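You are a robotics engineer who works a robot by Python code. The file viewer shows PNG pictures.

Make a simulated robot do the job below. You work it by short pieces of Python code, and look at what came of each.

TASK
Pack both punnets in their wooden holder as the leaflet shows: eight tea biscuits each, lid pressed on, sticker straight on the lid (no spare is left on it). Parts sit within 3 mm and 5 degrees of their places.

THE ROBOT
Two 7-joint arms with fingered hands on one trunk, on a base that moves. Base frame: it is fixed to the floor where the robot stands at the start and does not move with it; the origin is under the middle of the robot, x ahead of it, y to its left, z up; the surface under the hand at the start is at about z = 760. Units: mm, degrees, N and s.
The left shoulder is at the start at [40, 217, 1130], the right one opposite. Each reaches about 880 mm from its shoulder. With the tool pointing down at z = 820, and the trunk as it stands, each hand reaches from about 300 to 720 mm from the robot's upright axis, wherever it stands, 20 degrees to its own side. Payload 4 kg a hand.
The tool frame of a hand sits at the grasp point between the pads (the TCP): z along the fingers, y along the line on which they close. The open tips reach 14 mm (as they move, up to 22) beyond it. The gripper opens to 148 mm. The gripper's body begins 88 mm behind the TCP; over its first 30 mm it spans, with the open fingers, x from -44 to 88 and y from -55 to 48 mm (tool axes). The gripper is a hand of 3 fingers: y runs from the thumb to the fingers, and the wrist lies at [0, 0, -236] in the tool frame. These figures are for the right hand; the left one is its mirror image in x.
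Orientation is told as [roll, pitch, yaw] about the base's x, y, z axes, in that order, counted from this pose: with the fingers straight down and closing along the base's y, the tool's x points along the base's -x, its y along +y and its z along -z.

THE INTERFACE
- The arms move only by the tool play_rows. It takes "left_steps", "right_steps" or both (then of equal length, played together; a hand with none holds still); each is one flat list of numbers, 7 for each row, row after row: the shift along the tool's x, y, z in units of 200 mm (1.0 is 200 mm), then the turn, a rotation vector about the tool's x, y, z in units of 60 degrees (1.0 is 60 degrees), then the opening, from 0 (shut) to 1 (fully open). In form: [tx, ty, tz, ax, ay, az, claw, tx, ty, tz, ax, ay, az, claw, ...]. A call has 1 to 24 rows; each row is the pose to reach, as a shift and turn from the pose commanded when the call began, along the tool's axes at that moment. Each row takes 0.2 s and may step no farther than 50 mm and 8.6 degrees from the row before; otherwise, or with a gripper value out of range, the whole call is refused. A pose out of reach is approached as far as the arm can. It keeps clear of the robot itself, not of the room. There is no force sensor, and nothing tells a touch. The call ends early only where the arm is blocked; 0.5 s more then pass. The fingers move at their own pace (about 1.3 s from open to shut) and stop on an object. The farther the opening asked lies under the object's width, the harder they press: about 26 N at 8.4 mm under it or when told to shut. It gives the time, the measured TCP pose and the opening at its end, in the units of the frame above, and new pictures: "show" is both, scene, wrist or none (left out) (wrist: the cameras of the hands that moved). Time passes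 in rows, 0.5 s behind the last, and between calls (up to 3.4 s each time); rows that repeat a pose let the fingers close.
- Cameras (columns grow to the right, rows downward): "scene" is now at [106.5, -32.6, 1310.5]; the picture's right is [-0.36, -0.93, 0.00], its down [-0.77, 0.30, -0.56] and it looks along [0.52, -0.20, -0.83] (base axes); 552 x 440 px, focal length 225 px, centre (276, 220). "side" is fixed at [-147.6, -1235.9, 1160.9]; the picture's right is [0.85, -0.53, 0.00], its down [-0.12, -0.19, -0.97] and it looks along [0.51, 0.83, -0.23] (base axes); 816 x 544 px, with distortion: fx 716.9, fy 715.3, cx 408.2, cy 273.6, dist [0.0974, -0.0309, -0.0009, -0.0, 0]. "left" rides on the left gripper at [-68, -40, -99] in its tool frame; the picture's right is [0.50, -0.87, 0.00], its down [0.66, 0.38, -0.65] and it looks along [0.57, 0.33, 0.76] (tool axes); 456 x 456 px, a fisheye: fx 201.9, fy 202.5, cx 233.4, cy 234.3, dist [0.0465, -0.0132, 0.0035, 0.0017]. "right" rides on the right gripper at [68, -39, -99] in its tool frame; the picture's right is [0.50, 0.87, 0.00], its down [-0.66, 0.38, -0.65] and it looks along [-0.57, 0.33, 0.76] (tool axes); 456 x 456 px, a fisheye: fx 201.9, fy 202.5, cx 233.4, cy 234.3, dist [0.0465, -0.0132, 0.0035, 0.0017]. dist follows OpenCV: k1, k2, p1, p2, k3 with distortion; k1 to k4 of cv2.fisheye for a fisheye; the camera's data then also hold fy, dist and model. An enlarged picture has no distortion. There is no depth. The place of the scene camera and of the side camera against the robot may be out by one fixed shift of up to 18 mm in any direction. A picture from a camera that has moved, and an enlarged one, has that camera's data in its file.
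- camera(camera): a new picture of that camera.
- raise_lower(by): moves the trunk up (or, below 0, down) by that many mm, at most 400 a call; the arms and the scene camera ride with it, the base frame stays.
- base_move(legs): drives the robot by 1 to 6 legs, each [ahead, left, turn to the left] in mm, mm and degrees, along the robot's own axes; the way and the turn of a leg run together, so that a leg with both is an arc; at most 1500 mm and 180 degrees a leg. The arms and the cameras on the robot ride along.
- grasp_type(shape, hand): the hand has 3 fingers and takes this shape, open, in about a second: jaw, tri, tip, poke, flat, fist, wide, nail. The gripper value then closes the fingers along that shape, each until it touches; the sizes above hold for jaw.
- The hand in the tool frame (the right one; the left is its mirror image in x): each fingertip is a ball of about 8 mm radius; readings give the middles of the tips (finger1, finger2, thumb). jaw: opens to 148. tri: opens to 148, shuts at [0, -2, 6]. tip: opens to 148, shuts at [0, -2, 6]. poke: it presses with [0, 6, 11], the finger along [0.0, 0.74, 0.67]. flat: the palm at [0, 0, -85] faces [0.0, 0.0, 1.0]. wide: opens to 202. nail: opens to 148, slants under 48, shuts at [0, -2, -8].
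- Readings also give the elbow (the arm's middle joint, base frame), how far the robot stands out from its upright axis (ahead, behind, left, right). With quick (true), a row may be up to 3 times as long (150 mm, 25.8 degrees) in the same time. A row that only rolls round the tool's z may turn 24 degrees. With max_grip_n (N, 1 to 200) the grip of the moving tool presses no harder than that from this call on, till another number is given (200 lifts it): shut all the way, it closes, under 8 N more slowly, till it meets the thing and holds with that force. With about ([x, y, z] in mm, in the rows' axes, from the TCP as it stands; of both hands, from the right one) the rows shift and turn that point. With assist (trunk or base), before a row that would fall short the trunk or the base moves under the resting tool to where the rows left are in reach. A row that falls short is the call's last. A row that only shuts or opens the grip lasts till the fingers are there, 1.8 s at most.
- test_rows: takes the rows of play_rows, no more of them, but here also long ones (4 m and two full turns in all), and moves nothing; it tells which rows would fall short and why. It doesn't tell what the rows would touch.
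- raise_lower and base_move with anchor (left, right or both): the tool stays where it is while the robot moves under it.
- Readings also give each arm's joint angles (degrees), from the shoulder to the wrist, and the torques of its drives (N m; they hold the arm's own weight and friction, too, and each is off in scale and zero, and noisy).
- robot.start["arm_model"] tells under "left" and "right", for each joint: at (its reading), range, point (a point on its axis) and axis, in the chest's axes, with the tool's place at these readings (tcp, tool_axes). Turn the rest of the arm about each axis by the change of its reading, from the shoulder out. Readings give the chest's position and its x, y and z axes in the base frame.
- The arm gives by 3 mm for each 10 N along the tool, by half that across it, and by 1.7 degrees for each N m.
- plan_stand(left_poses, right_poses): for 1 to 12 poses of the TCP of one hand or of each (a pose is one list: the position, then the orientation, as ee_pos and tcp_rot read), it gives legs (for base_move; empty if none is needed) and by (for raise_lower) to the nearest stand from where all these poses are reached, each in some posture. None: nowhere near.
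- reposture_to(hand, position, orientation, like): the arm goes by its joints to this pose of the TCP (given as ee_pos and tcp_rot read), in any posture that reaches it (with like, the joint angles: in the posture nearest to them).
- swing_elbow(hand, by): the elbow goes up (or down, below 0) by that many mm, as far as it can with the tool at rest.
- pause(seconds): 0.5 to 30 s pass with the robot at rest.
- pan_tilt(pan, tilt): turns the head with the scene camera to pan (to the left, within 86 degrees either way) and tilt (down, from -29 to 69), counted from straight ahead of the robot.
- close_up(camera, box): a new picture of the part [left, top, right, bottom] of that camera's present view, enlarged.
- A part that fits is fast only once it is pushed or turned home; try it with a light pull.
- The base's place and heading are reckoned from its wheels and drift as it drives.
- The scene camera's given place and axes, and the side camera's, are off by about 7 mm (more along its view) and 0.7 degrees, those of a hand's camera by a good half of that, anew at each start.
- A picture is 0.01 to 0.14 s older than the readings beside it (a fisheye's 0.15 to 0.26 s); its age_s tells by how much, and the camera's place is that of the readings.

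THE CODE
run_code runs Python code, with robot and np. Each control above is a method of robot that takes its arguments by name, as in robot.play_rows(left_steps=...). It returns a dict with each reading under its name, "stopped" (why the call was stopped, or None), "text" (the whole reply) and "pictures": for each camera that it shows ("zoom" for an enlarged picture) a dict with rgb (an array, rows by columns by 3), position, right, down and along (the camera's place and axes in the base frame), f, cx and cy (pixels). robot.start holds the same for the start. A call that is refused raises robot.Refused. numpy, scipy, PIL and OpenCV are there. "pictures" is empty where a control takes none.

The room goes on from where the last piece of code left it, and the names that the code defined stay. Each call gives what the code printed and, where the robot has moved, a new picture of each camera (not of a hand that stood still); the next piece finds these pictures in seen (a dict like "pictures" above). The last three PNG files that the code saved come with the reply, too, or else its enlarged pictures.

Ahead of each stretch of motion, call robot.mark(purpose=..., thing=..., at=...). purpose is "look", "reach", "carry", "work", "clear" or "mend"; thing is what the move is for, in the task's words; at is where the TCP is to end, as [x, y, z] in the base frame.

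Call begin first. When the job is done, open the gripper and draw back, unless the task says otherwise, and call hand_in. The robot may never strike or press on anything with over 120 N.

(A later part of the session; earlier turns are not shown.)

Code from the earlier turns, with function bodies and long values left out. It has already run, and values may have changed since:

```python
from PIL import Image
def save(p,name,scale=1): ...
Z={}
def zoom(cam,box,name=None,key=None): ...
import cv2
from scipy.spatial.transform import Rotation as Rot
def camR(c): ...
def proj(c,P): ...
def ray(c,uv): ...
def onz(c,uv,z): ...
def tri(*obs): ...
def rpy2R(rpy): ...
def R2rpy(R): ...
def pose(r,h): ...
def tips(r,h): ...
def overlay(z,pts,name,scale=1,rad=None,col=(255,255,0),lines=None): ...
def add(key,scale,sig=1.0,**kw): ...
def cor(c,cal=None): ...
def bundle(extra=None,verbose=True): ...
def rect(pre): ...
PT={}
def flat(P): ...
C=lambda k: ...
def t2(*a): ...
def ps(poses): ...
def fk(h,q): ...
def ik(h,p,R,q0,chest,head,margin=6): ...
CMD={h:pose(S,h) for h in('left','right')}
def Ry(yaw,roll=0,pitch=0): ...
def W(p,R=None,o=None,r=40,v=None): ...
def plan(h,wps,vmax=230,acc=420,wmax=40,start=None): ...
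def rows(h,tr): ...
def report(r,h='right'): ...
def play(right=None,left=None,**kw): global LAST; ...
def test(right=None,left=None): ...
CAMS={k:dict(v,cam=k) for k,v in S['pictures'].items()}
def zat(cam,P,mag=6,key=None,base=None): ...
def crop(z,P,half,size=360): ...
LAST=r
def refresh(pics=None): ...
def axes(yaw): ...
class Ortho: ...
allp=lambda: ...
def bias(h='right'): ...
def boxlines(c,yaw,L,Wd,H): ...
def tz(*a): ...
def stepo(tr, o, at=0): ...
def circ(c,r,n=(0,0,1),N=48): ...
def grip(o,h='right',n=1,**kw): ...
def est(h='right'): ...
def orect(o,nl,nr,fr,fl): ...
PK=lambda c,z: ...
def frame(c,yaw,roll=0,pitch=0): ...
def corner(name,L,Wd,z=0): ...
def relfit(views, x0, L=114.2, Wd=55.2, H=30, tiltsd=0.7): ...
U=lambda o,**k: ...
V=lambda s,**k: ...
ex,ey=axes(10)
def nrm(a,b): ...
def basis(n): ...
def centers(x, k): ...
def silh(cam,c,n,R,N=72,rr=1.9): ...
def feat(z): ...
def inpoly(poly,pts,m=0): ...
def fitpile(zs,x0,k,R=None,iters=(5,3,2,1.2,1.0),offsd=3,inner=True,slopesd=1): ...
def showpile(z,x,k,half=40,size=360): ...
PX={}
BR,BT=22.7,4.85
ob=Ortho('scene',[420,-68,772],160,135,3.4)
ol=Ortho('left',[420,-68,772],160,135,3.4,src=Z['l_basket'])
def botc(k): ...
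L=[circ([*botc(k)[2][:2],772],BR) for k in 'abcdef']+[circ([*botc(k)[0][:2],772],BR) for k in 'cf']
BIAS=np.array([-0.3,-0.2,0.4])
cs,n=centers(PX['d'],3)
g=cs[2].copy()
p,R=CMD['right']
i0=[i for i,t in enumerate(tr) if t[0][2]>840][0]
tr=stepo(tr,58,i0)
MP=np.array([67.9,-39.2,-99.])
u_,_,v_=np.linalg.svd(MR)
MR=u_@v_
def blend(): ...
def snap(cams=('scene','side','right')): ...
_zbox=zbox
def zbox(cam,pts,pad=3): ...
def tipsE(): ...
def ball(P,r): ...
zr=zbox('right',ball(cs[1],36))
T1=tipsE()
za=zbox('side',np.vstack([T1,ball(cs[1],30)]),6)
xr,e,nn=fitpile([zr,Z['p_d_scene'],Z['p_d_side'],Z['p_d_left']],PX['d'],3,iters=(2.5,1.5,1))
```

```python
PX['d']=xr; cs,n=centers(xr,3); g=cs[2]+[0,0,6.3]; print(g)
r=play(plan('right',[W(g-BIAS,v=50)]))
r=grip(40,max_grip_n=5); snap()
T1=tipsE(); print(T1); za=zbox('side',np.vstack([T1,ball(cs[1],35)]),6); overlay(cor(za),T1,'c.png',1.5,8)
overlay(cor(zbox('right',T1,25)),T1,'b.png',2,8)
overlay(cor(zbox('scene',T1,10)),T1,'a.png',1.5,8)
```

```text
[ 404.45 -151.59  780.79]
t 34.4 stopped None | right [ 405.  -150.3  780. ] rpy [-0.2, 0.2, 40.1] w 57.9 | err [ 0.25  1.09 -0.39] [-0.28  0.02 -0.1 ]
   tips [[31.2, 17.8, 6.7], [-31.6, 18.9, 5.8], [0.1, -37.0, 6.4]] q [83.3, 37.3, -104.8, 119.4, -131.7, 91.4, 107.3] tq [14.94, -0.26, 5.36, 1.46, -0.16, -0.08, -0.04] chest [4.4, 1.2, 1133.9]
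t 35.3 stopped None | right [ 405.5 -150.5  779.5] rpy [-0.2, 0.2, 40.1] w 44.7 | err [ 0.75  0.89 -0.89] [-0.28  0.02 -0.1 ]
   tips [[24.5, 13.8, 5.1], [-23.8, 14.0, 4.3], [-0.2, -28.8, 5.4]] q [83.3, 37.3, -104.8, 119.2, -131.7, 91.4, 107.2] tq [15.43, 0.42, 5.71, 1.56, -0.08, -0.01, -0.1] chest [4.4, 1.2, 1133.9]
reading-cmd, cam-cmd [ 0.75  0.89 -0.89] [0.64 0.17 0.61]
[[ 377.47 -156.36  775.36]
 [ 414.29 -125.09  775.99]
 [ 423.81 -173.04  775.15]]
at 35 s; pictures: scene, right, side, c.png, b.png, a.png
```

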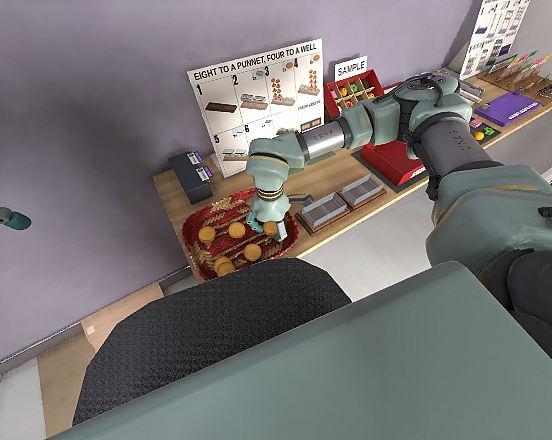

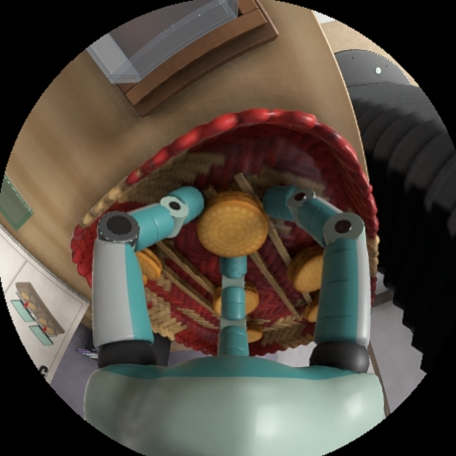

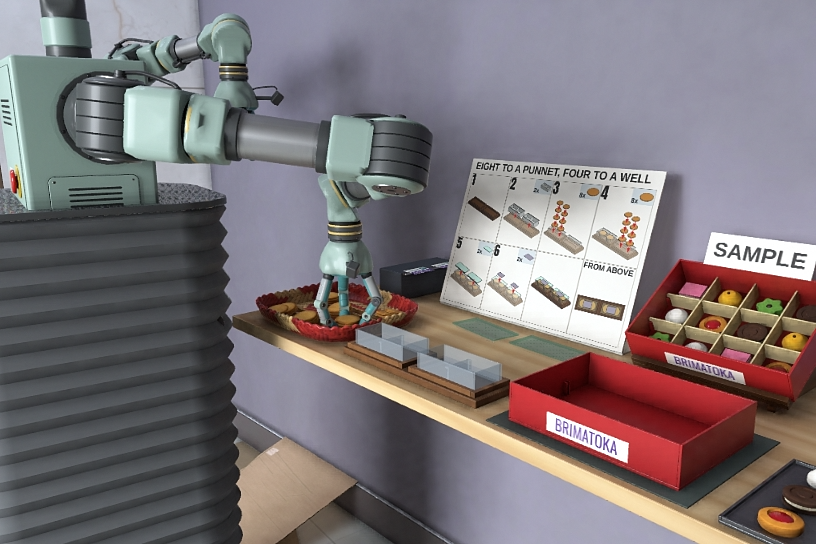

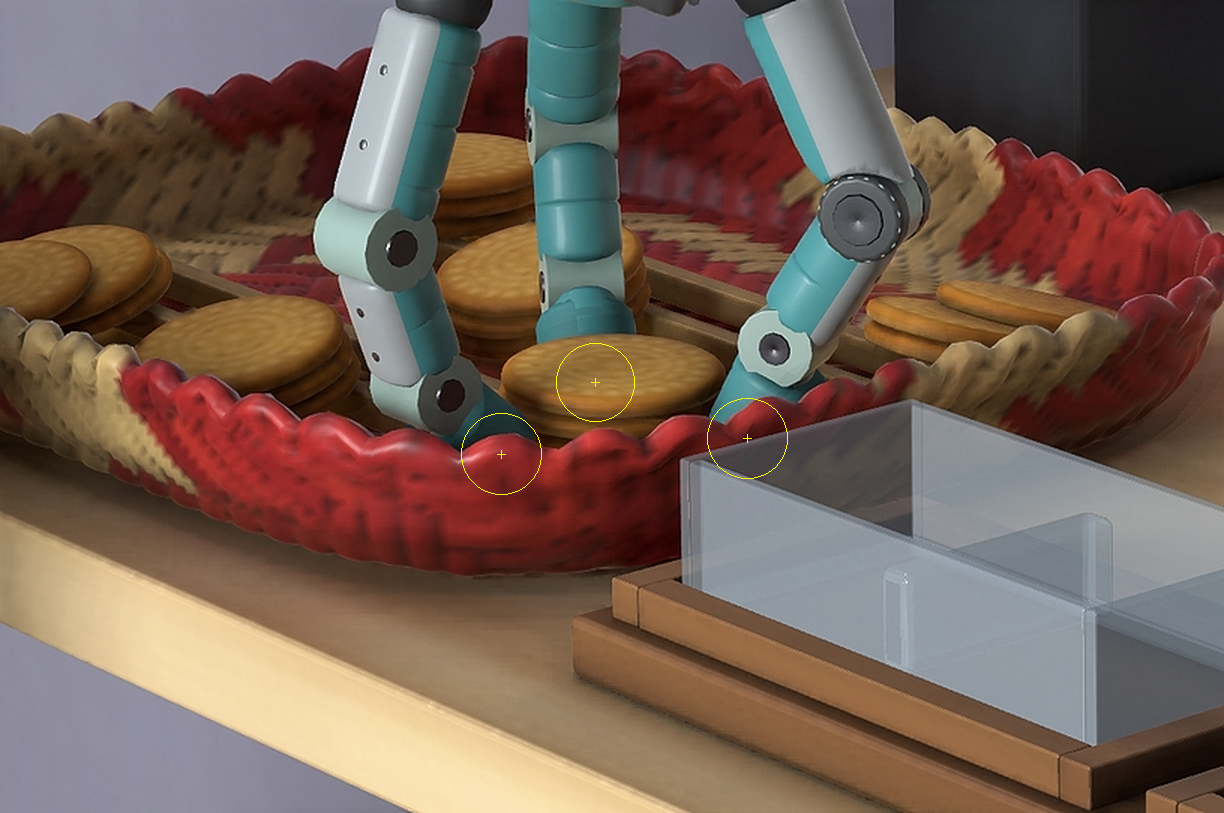

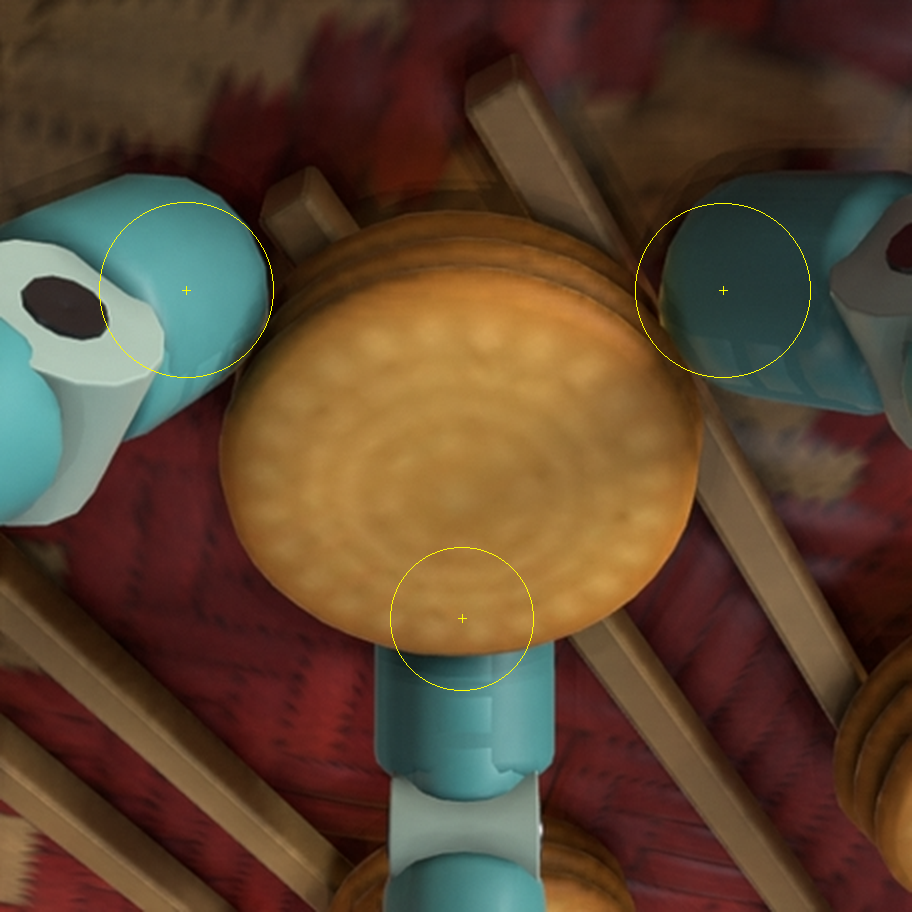

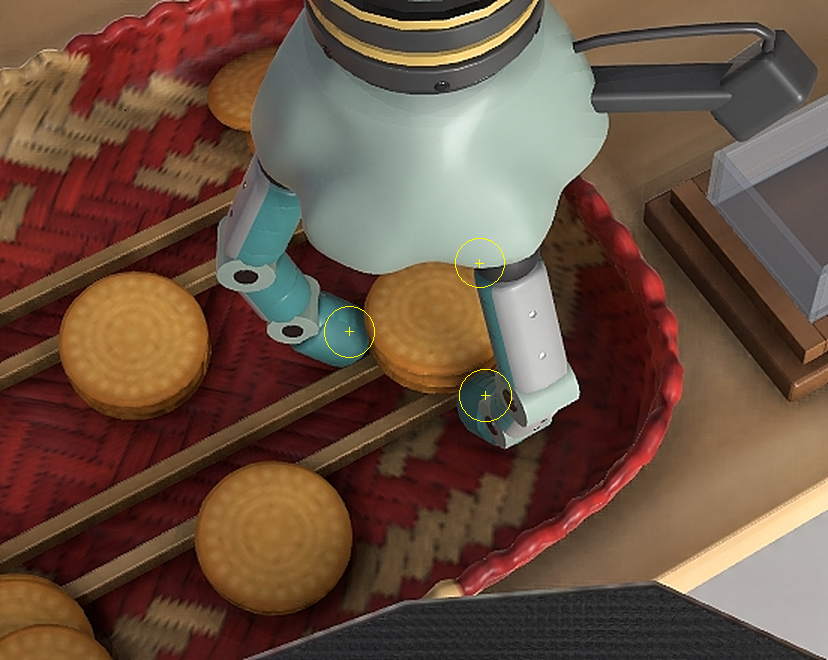

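```python
PA=np.array([399.7+0.15,-312.2+0.3,804.1]); PB=np.array([425.3,-457.6,804.1])
WELL={'AL':PA+28.8*ey,'AR':PA-28.8*ey,'BL':PB+28.8*ey,'BR':PB-28.8*ey}
robot.mark(purpose='carry',thing='tea biscuits',at=[WELL['AL'][0],WELL['AL'][1],820])
p,R=CMD['right']; r=play(plan('right',[W([p[0],p[1],815],v=45)])); snap()
T1=tipsE(); za=zbox('side',np.vstack([T1,ball(cs[1],35)]),6); overlay(cor(za),T1,'c.png',1.5,8)
x0=PX['d'].copy(); x0[2]+=815-p[2]
zr=zbox('right',ball(x0[:3],36)); xh,e,nn=fitpile([zr,za,zbox('scene',ball(x0[:3],36))],x0,3,iters=(2.5,1.5,1)); print(xh,e,nn,CAMS['right']['tcp'])
save(showpile(zr,xh,3,42,800),'a.png')
```

```text
t 36.8 stopped None | right [ 404.7 -151.5  815. ] rpy [-0.2, 0.2, 40.1] w 43.7 | err [-0.05 -0.11  0.  ] [-0.28  0.02 -0.1 ]
   tips [[25.3, 14.2, 5.5], [-23.8, 14.0, 4.3], [-0.2, -28.8, 5.4]] q [87.0, 38.0, -103.0, 121.4, -128.6, 94.4, 106.2] tq [15.93, 0.42, 6.01, 1.36, 0.01, 0.09, -0.14] chest [4.4, 1.2, 1133.9]
reading-cmd, cam-cmd [-0.05 -0.11  0.  ] [-2.29 -0.76 -0.66]
[ 403.91 -150.97  819.78   -0.01    0.01   -0.23   -0.47    0.07   -0.27] 0.17086814526938035 177 [ 403.87 -151.75  814.92]
at 37 s; pictures: scene, right, side, c.png, a.png
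```

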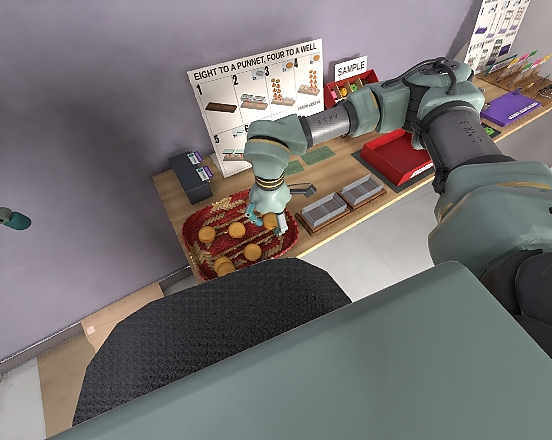

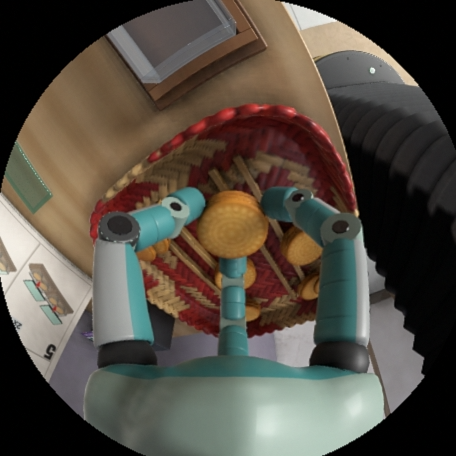

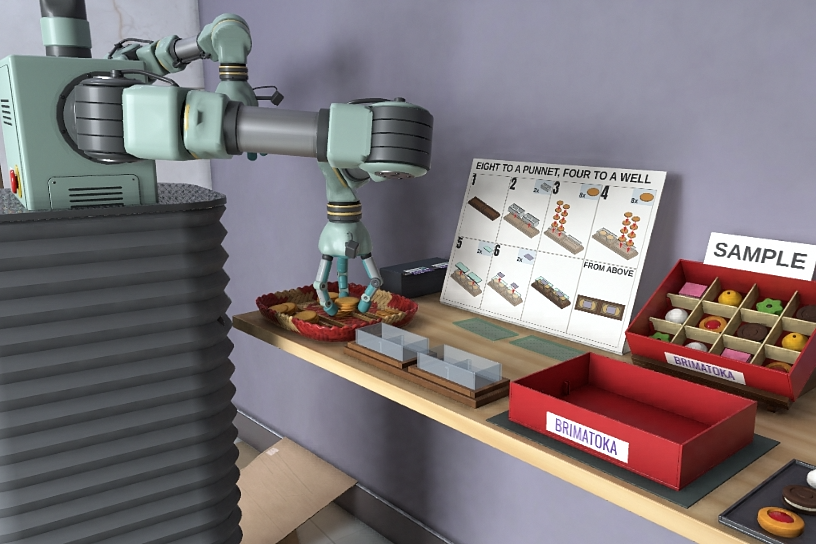

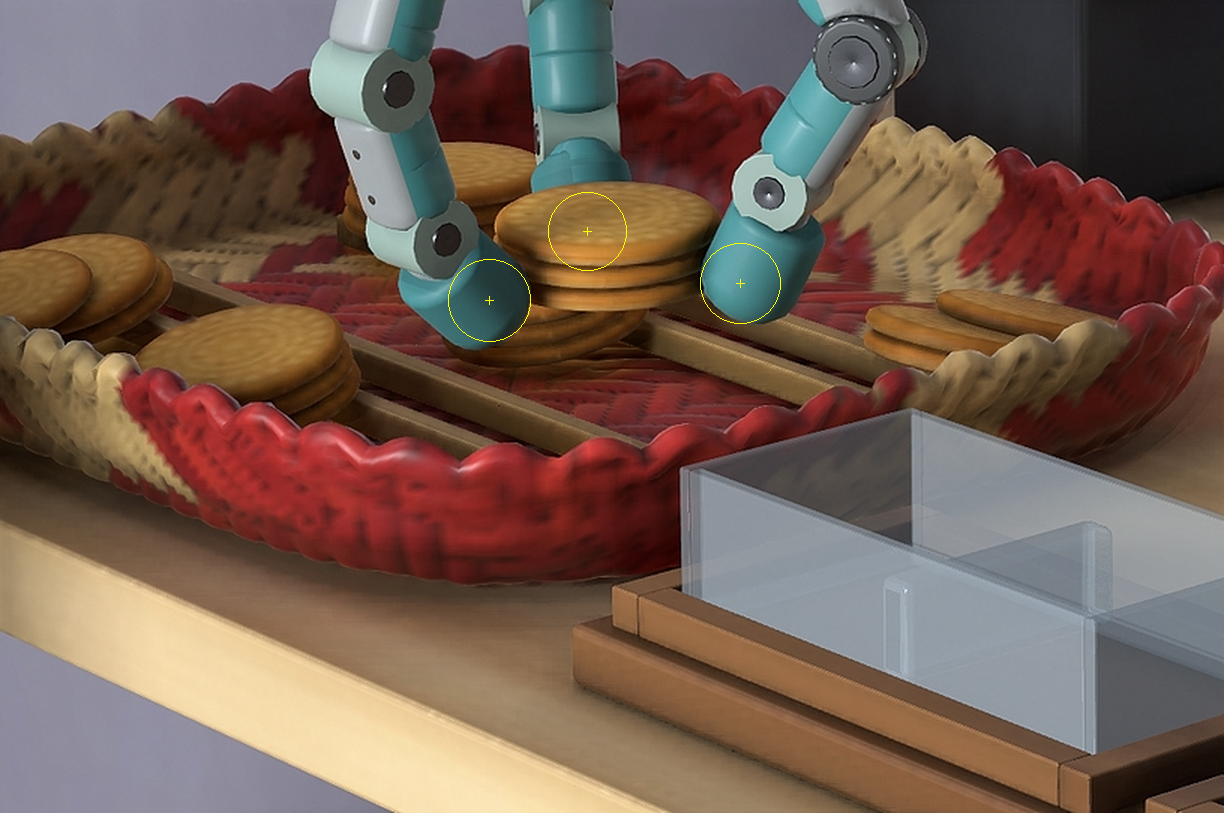

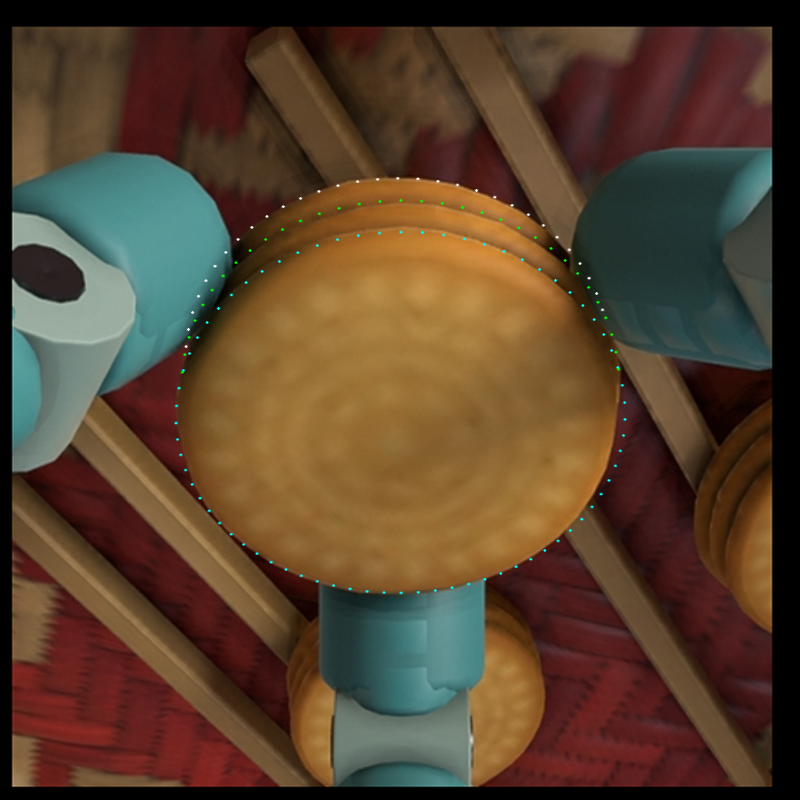

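```python
def wellbox(w,z=804.1): return boxlines([WELL[w][0],WELL[w][1],z],10,51.6,50.2,0)[0]
def punlines(c): return [boxlines(c,10,114.2,55.2,0)[0],boxlines(c,10,109.2,50.2,0)[0]]
def carry(w,R,off=(0,0,0),z=819.5,zt=832,vmax=150):
    p=CMD['right'][0]; t=WELL[w]-np.array(off,float); t[2]=z
    wps=([W([p[0],p[1],zt],r=14,v=70)] if p[2]<zt-3 else [])+[W([t[0],t[1],zt]-BIAS,R,r=12),W(t-BIAS,v=50)]
    return play(plan('right',wps,vmax=vmax,acc=320))
r=carry('AL',CMD['right'][1],off=(0,0.5,0)); snap()
def checkheld(w,k,x0=None,dz=None):
    c=CAMS['right']['tcp']; x0=np.array([c[0],c[1],c[2]-5+BT*(k-1),0,0]+[0,0]*(k-1)) if x0 is None else x0
    zr=zbox('right',np.vstack([ball(x0[:3],36),wellbox(w)]),8); za=zbox('side',ball(x0[:3],45)); zs=zbox('scene',ball(x0[:3],45))
    xh,e,nn=fitpile([zr,za,zs],x0,k,iters=(3,2,1.2,1)); cs,n=centers(xh,k)
    for q in cs: d=q-WELL[w]; print('  off well',round(d@ex,1),round(d@ey,1),'z',round(q[2],1))
    print('  tilt',np.degrees(np.arctan(xh[3:5])),'fit',round(e,2),nn,'in hand',cs[-1]-c)
    d=crop(zr,np.mean(cs,0),46,800); im=showpile(zr,xh,k,46,800); P=PA if w[0]=='A' else PB
    for L in punlines(P):
        for a,b in zip(L[:-1],L[1:]):
            s=np.linspace(0,1,30)[:,None]; Q=a+(b-a)*s; Q=Q[(Q-cor(d)['position'])@cor(d)['along']>20]
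            cv2.polylines(im,[np.round((proj(cor(d),Q)-.5)*16).astype(np.int32)],False,(255,255,0),1,cv2.LINE_AA,4)
    save(im,'a.png'); save(np.hstack([showpile(za,xh,k,45,540),showpile(zs,xh,k,45,540)]),'b.png')
    return xh
xh=checkheld('AL',3)
```

```text
t 39.0 stopped None | right [ 395.8 -284.5  819.5] rpy [-0.1, 0.2, 40.1] w 43.4 | err [ 0.65 -0.66  0.4 ] [-0.21  0.09 -0.1 ]
   tips [[25.3, 14.2, 5.5], [-23.8, 13.7, 6.3], [-0.2, -28.8, 5.4]] q [90.6, 59.1, -107.0, 123.4, -126.3, 91.0, 88.3] tq [12.31, -0.66, 5.41, 0.81, -0.18, -0.09, -0.05] chest [4.3, 0.6, 1134.3]
reading-cmd, cam-cmd [ 0.65 -0.66  0.4 ] [ 0.04 -0.43  1.89]
  off well -0.0 -0.5 z 824.8
  off well -0.3 -1.5 z 820.0
  off well 0.8 -0.3 z 815.1
  tilt [-0.81  0.28] fit 0.18 175 in hand [ 0.46  0.56 -4.85]
at 39 s; pictures: scene, right, side, a.png, b.png
```

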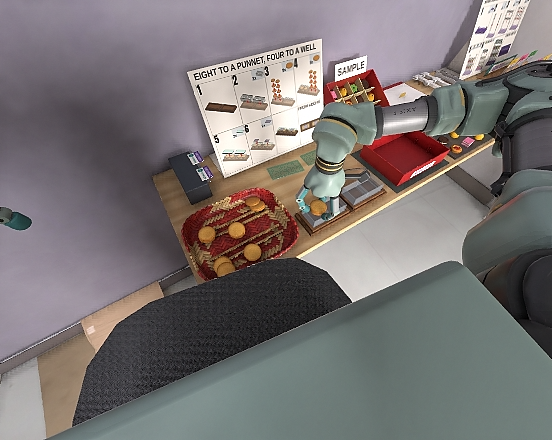

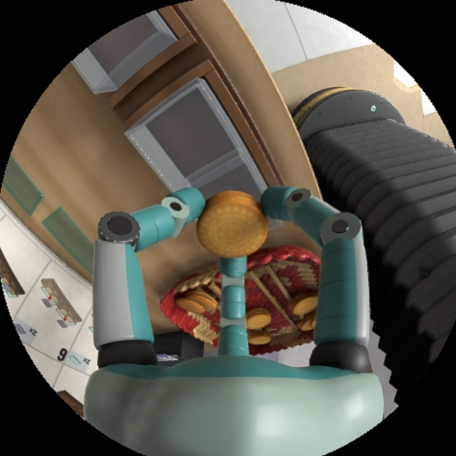

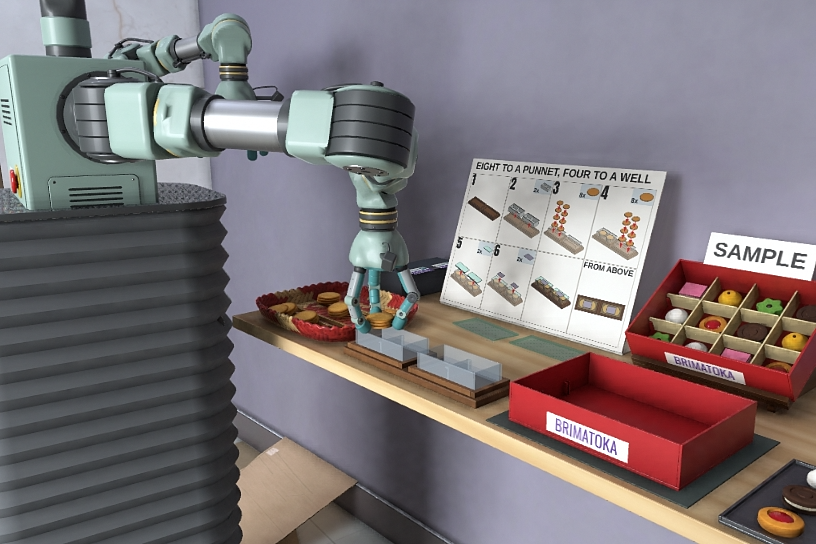

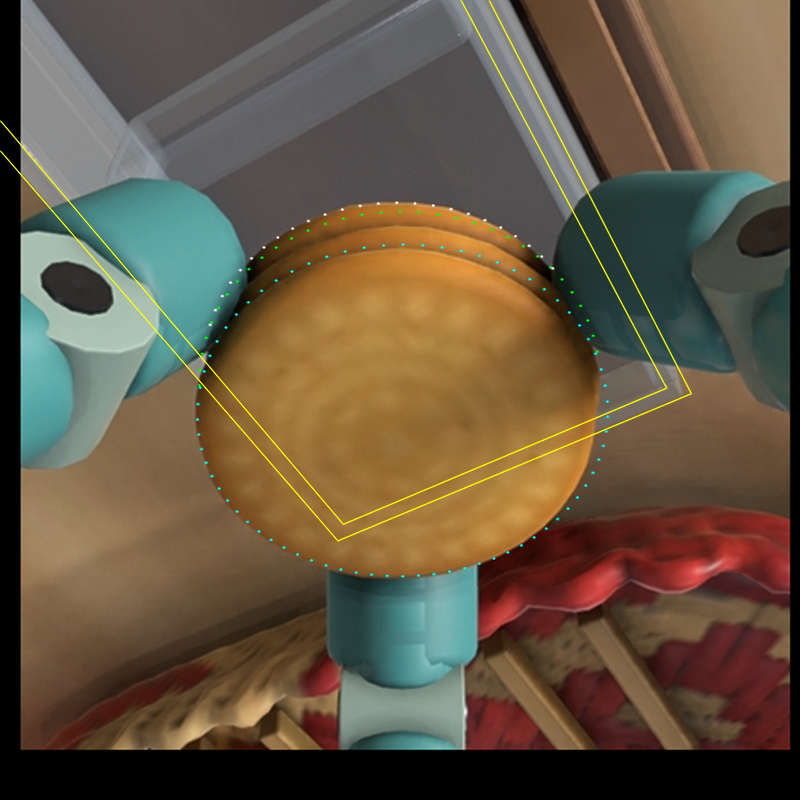

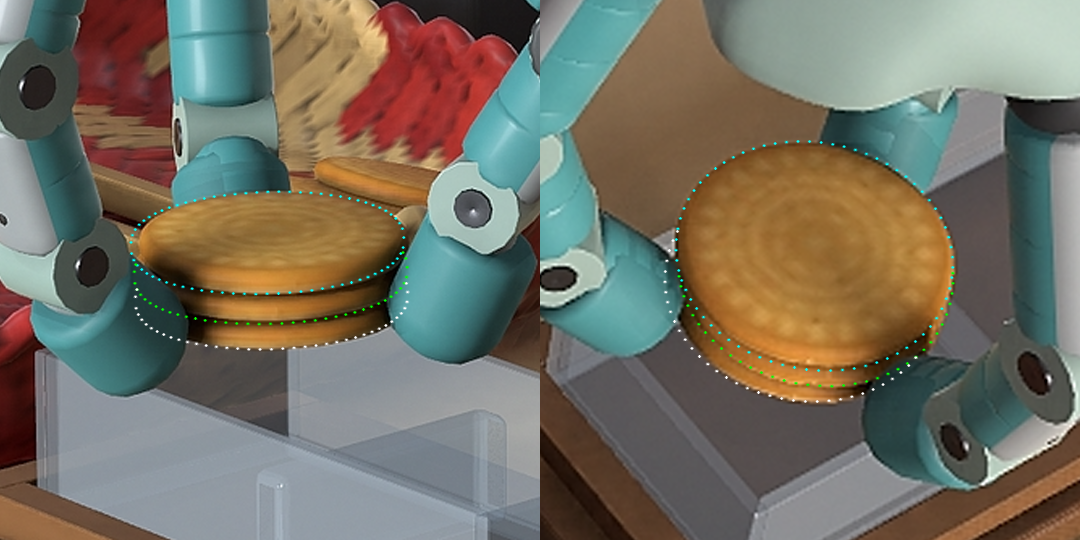

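```python
robot.mark(purpose='clear',thing='tea biscuits',at=CMD['right'][0].tolist())
r=grip(60); snap()
FLOOR=777.3
def checkwell(w,k,show=True):
    x0=np.array([WELL[w][0],WELL[w][1],FLOOR+BT*(k-.5),0,0]+[0,0]*(k-1))
    zr=zbox('right',np.vstack([ball(x0[:3],36),wellbox(w)]),8); za=zbox('side',ball(x0[:3],45)); zs=zbox('scene',ball(x0[:3],45))
    xh,e,nn=fitpile([zr,za,zs],x0,k,iters=(3,2,1.2,1),slopesd=0.05); cs,n=centers(xh,k)
    for q in cs: d=q-WELL[w]; print('  in well',w,round(d@ex,1),round(d@ey,1),'z',round(q[2],1))
    print('  tilt',np.degrees(np.arctan(xh[3:5])),'fit',round(e,2),nn)
    save(np.hstack([showpile(z,xh,k,42,460) for z in(zr,za,zs)]),'w.png'); return xh
xw=checkwell('AL',3)
```

```text
t 40.1 stopped None | right [ 395.8 -284.3  819.4] rpy [-0.1, 0.2, 40.1] w 59.5 | err [ 0.65 -0.46  0.3 ] [-0.21  0.09 -0.1 ]
   tips [[33.2, 17.8, 6.4], [-32.1, 19.3, 5.6], [0.1, -37.3, 6.3]] q [90.6, 59.1, -107.0, 123.4, -126.3, 91.0, 88.3] tq [12.76, -0.47, 5.62, 1.05, -0.08, 0.0, -0.12] chest [4.2, 0.6, 1134.3]
reading-cmd, cam-cmd [ 0.65 -0.46  0.3 ] [ 0.05 -0.23  1.79]
  in well AL -0.0 -1.1 z 789.2
  in well AL -0.1 0.7 z 784.3
  in well AL -0.2 2.8 z 779.5
  tilt [ 0.78 -0.11] fit 0.15 139
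at 40 s; pictures: scene, right, side, w.png
```

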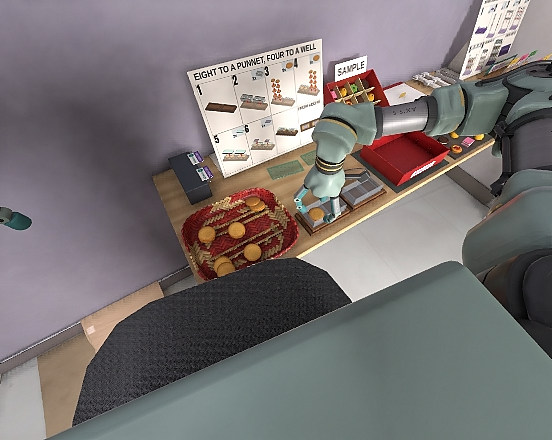

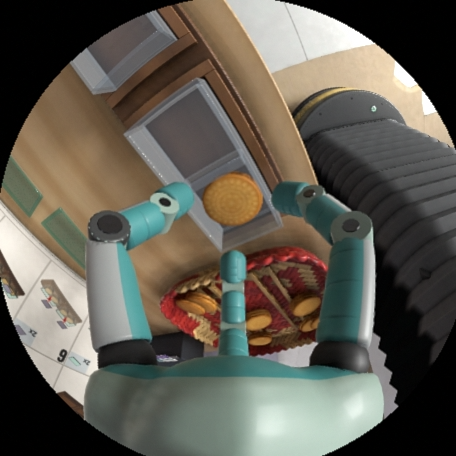

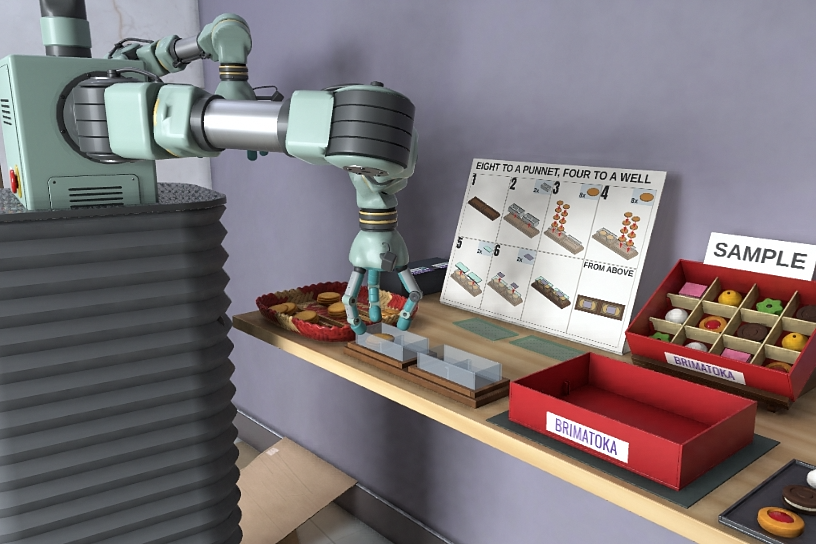

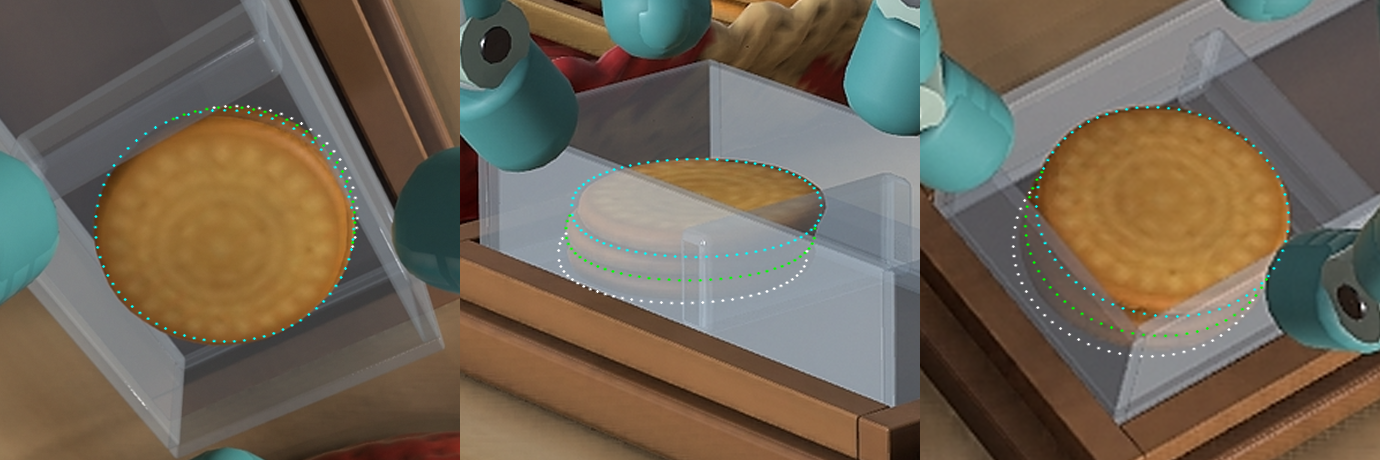

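```python
z=zoom('side',[570,285,640,330],None); save(z,'a.png',1.5)
```

```text
at 40 s; pictures: a.png
```

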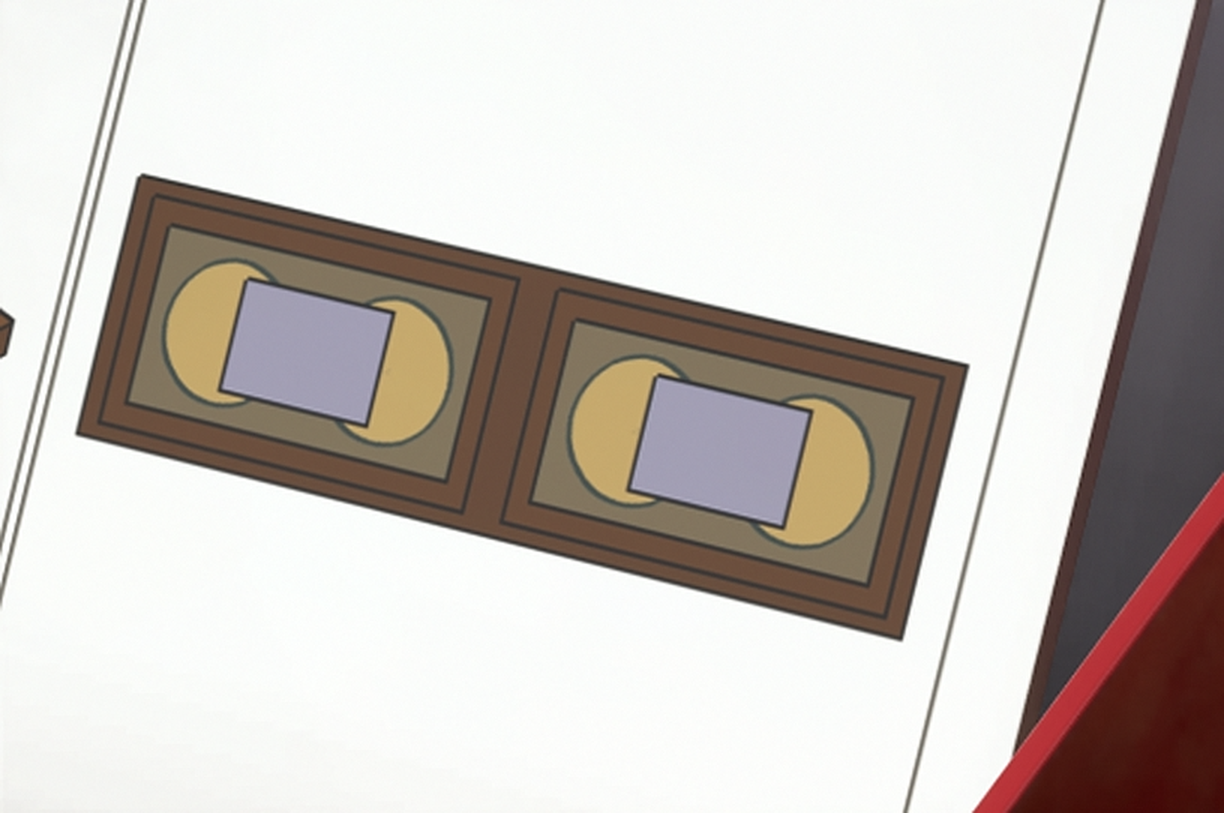

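```python
im=np.array(Image.open('a.png')); Lh=np.linalg.norm(PT['Anl']+PT['Afl']-PT['Bnr']-PT['Bfr'])/2; print(Lh)
k=4.5; Lh=279.6
src=np.float32([(154,195),(944,379),(887,618),(98,423)]); dst=np.float32([(-Lh/2,-36.5),(Lh/2,-36.5),(Lh/2,36.5),(-Lh/2,36.5)])*k+np.float32([680,220])
Hh=cv2.getPerspectiveTransform(src-0.5,dst-0.5); out=cv2.warpPerspective(im,Hh,(1360,440),flags=cv2.INTER_CUBIC); save(out,'b.png')
row=out[218:222].astype(float).mean((0,2)); from scipy.signal import find_peaks
pk,_=find_peaks(-row,prominence=12); print(((pk+.5-680)/k).round(1))
for u in(680-73.4*k,680-73.4*k-30*k,680+73.4*k):
    col=out[:,int(u)-2:int(u)+2].astype(float).mean((1,2)); pk,_=find_peaks(-col,prominence=12); print(((pk+.5-220)/k).round(1))
```

```text
280.0201065946621
[-146.1 -139.7 -131.9 -125.  -100.6  -47.   -44.6  -22.1  -15.4   -7.7    6.3   14.1   21.    45.9   99.7  124.6  131.4  139.2  145.7]
[-41.4 -36.6 -28.8 -18.1  17.9  28.6  36.3  41.2]
[-41.4 -36.6 -28.8 -22.8  22.3  28.6  36.3  41. ]
[-41.4 -36.8 -28.8 -18.1  17.9  28.6  36.6  41.2]
at 40 s; pictures: b.png
```

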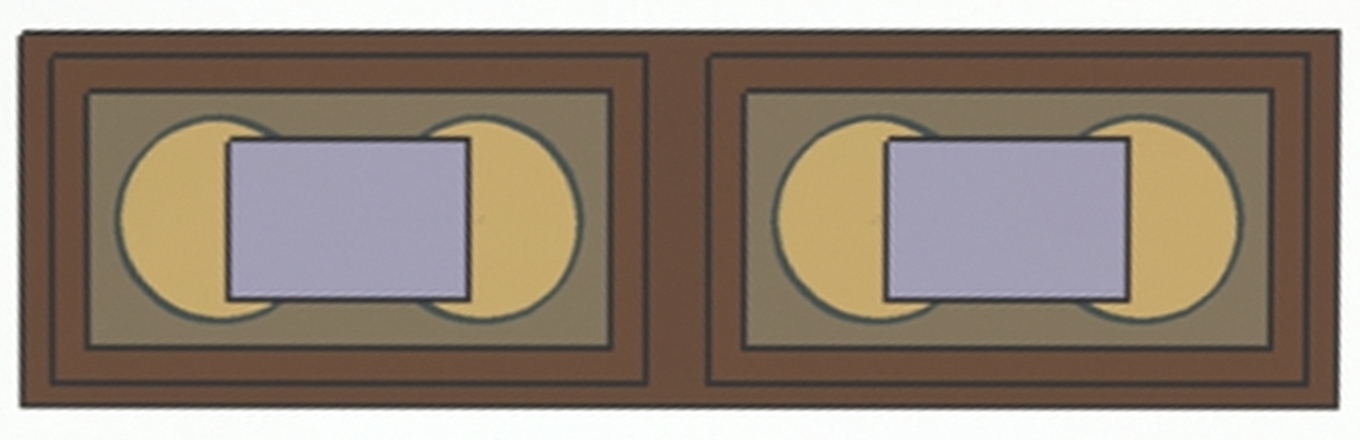

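```python
BR=22.55
WELL={'AL':PA+29*ey,'AR':PA-29*ey,'BL':PB+29*ey,'BR':PB-29*ey}
def Rn(n,yaw):
    n=np.array(n,float)/np.linalg.norm(n); ax=np.cross([0,0,1.],n); s=np.linalg.norm(ax)
    return (Rot.from_rotvec(ax/s*np.arcsin(s)).as_matrix() if s>1e-9 else np.eye(3))@Ry(yaw)
def tipsat(p,R,r): return np.array([p+R@[r*.866,r*.5,6],p+R@[-r*.866,r*.5,6],p+R@[0,-r,6]])
cs,n=centers(PX['b'],3); Rg=Rn(nrm(-0.225,-0.03),100.2); g=cs[1]-Rg[:,2]*6.8
print(cs,g); print(tipsat(g,Rg,37),tipsat(g,Rg,28.5))
hov=g-Rg[:,2]*34
robot.mark(purpose='reach',thing='tea biscuits',at=g.tolist())
p,R=CMD['right']
tr=plan('right',[W([p[0],p[1],840],R,r=18,v=100),W(g-Rg[:,2]*58,Rg,r=20),W(hov-BIAS,v=90)],vmax=220); test(tr)
r=play(tr); snap()
zr=zbox('right',ball(cs[1],36)); Z['h_b']=zr
xr,e,nn=fitpile([zr,Z['p_b_scene'],Z['p_b_side'],Z['p_b_left']],PX['b'],3,iters=(2.5,1.5,1)); print(PX['b'],xr,e,nn)
save(showpile(zr,xr,3,42,700),'a.png')
o=Ortho('scene',[WELL['AL'][0],WELL['AL'][1],779.6],42,38,12); save(o.draw(lines=[circ([*WELL['AL'][:2],779.6],BR),wellbox('AL',777.3)]),'b.png')
za=zbox('side',ball([*WELL['AL'][:2],785],45)); d=crop(za,[*WELL['AL'][:2],785],45,1000); overlay(cor(d),None,'c.png',1,lines=[wellbox('AL',777.3),circ([*WELL['AL'][:2],779.6],BR)])
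```

```text
[array([432.67, -60.74, 781.96]), array([433.97, -61.57, 777.3 ]), array([434.77, -61.48, 772.5 ])] [432.48 -61.77 783.94]
[[421.68 -96.35 774.32]
 [410.4  -33.27 773.67]
 [469.3  -55.16 786.27]] [[424.46 -88.36 775.18]
 [415.78 -39.77 774.68]
 [461.14 -56.64 784.39]]
13 rows: every row is in reach
right fingertips at the last pose, as now bent (base frame): [[415.0, -98.0, 807.0], [403.0, -34.0, 806.0], [463.0, -56.0, 819.0]]
t 43.3 stopped None | right [424.9 -62.5 816. ] rpy [-12.7, 0.3, 100.0] w 59.6 | err [-0.42  0.06 -0.69] [ 0.26  0.12 -0.14]
   tips [[33.6, 18.8, 5.9], [-32.1, 19.3, 5.6], [0.1, -37.3, 6.3]] q [92.8, 23.0, -111.5, 122.4, -137.6, 86.0, 69.4] tq [15.74, -0.82, 5.41, 0.78, -0.34, -0.17, -0.13] chest [4.4, 1.6, 1134.3]
reading-cmd, cam-cmd [-0.42  0.06 -0.69] [1.03 1.39 0.84]
[432.67 -60.74 781.96  -0.25   0.03   0.15  -0.68  -0.22  -0.44] [432.78 -60.46 781.92  -0.23   0.02   0.48  -1.54  -0.37  -0.88] 0.23164870240126326 302
at 43 s; pictures: scene, right, side, a.png, b.png, c.png
```

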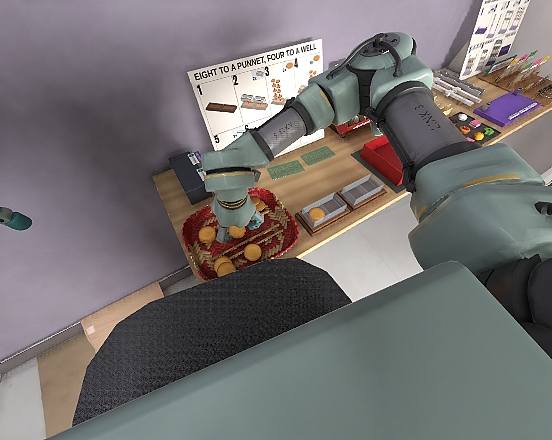

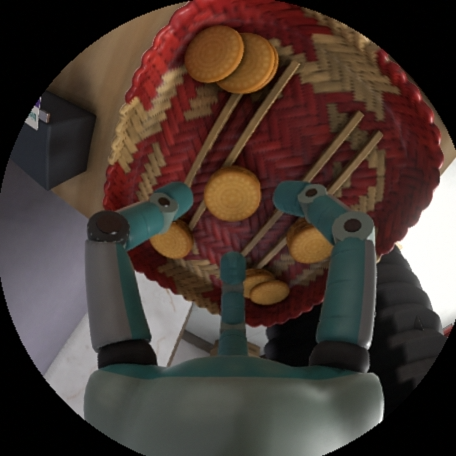

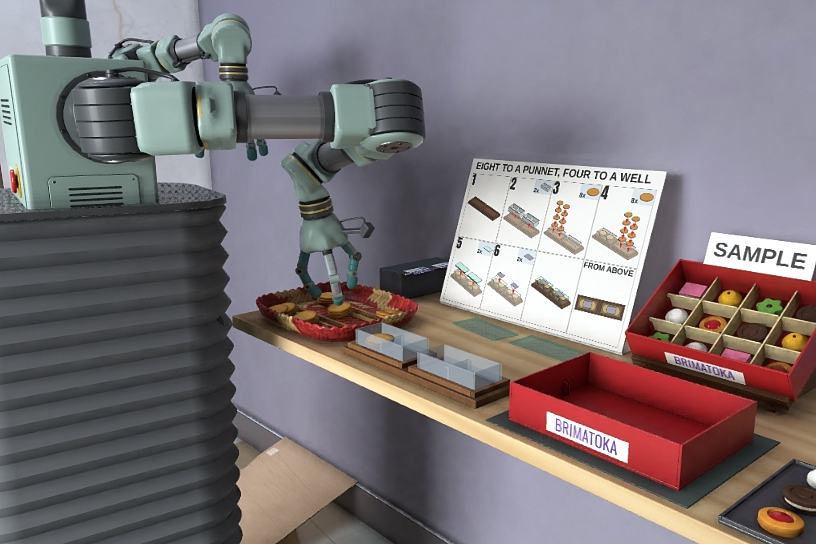

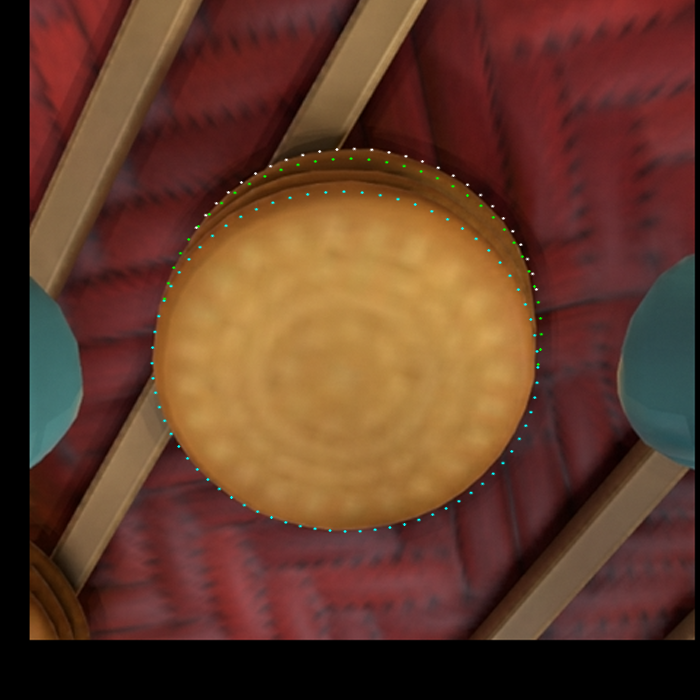

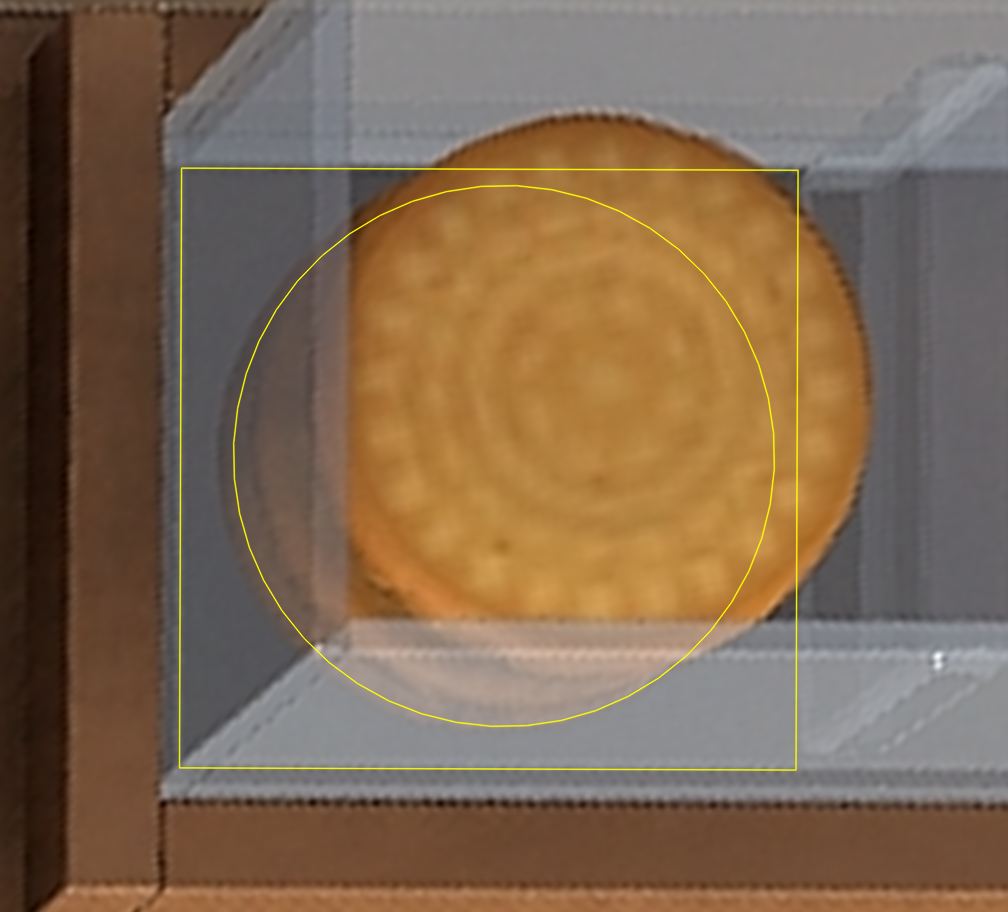

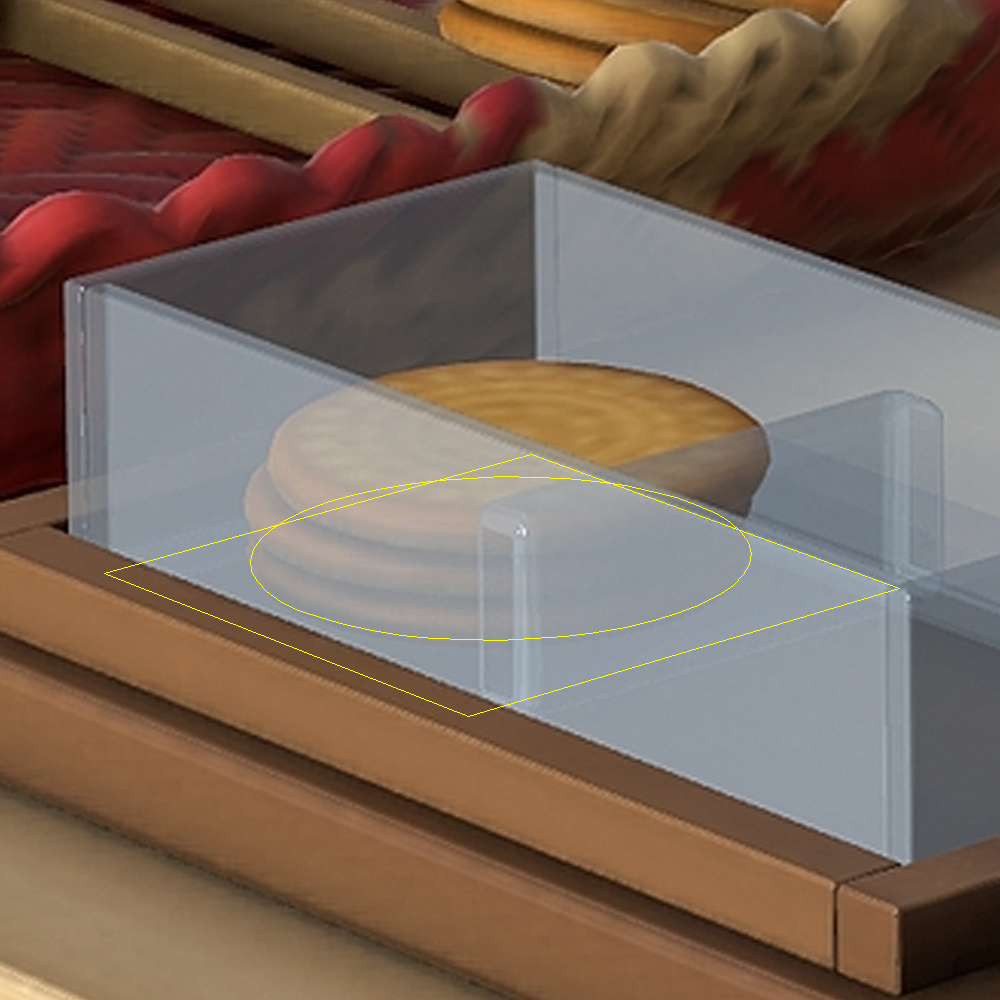

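```python
def topfit(w,k,cams=('scene','side'),x0=None):
    c=np.array([WELL[w][0],WELL[w][1],FLOOR+BT*(k-.5)]) if x0 is None else x0
    zs=[zbox(cam,ball(c,45)) for cam in cams]
    xh,e,nn=fitpile(zs,list(c)+[0,0],1,iters=(3.5,2,1.2,1),slopesd=0.01); d=xh[:3]-WELL[w]
    print('top in',w,round(d@ex,1),round(d@ey,1),'z',round(xh[2],1),'tilt',np.degrees(np.arctan(xh[3:5])),round(e,2),nn)
    ims=[]
    for z in zs:
        d=crop(z,xh[:3],42,600); im=showpile(z,xh,1,42,600)
        for L in punlines(PA if w[0]=='A' else PB):
            for a,b in zip(L[:-1],L[1:]):
                s=np.linspace(0,1,30)[:,None]; Q=a+(b-a)*s; Q=Q[(Q-cor(d)['position'])@cor(d)['along']>20]
                cv2.polylines(im,[np.round((proj(cor(d),Q)-.5)*16).astype(np.int32)],False,(255,255,0),1,cv2.LINE_AA,4)
        ims.append(im)
    save(np.hstack(ims),'w.png'); return xh
xw=topfit('AL',3,x0=np.array([*(WELL['AL']-2*ey)[:2],789.3]))
```

```text
top in AL 0.3 -2.3 z 788.7 tilt [ 0.43 -2.09] 0.09 83
at 43 s; pictures: w.png
```

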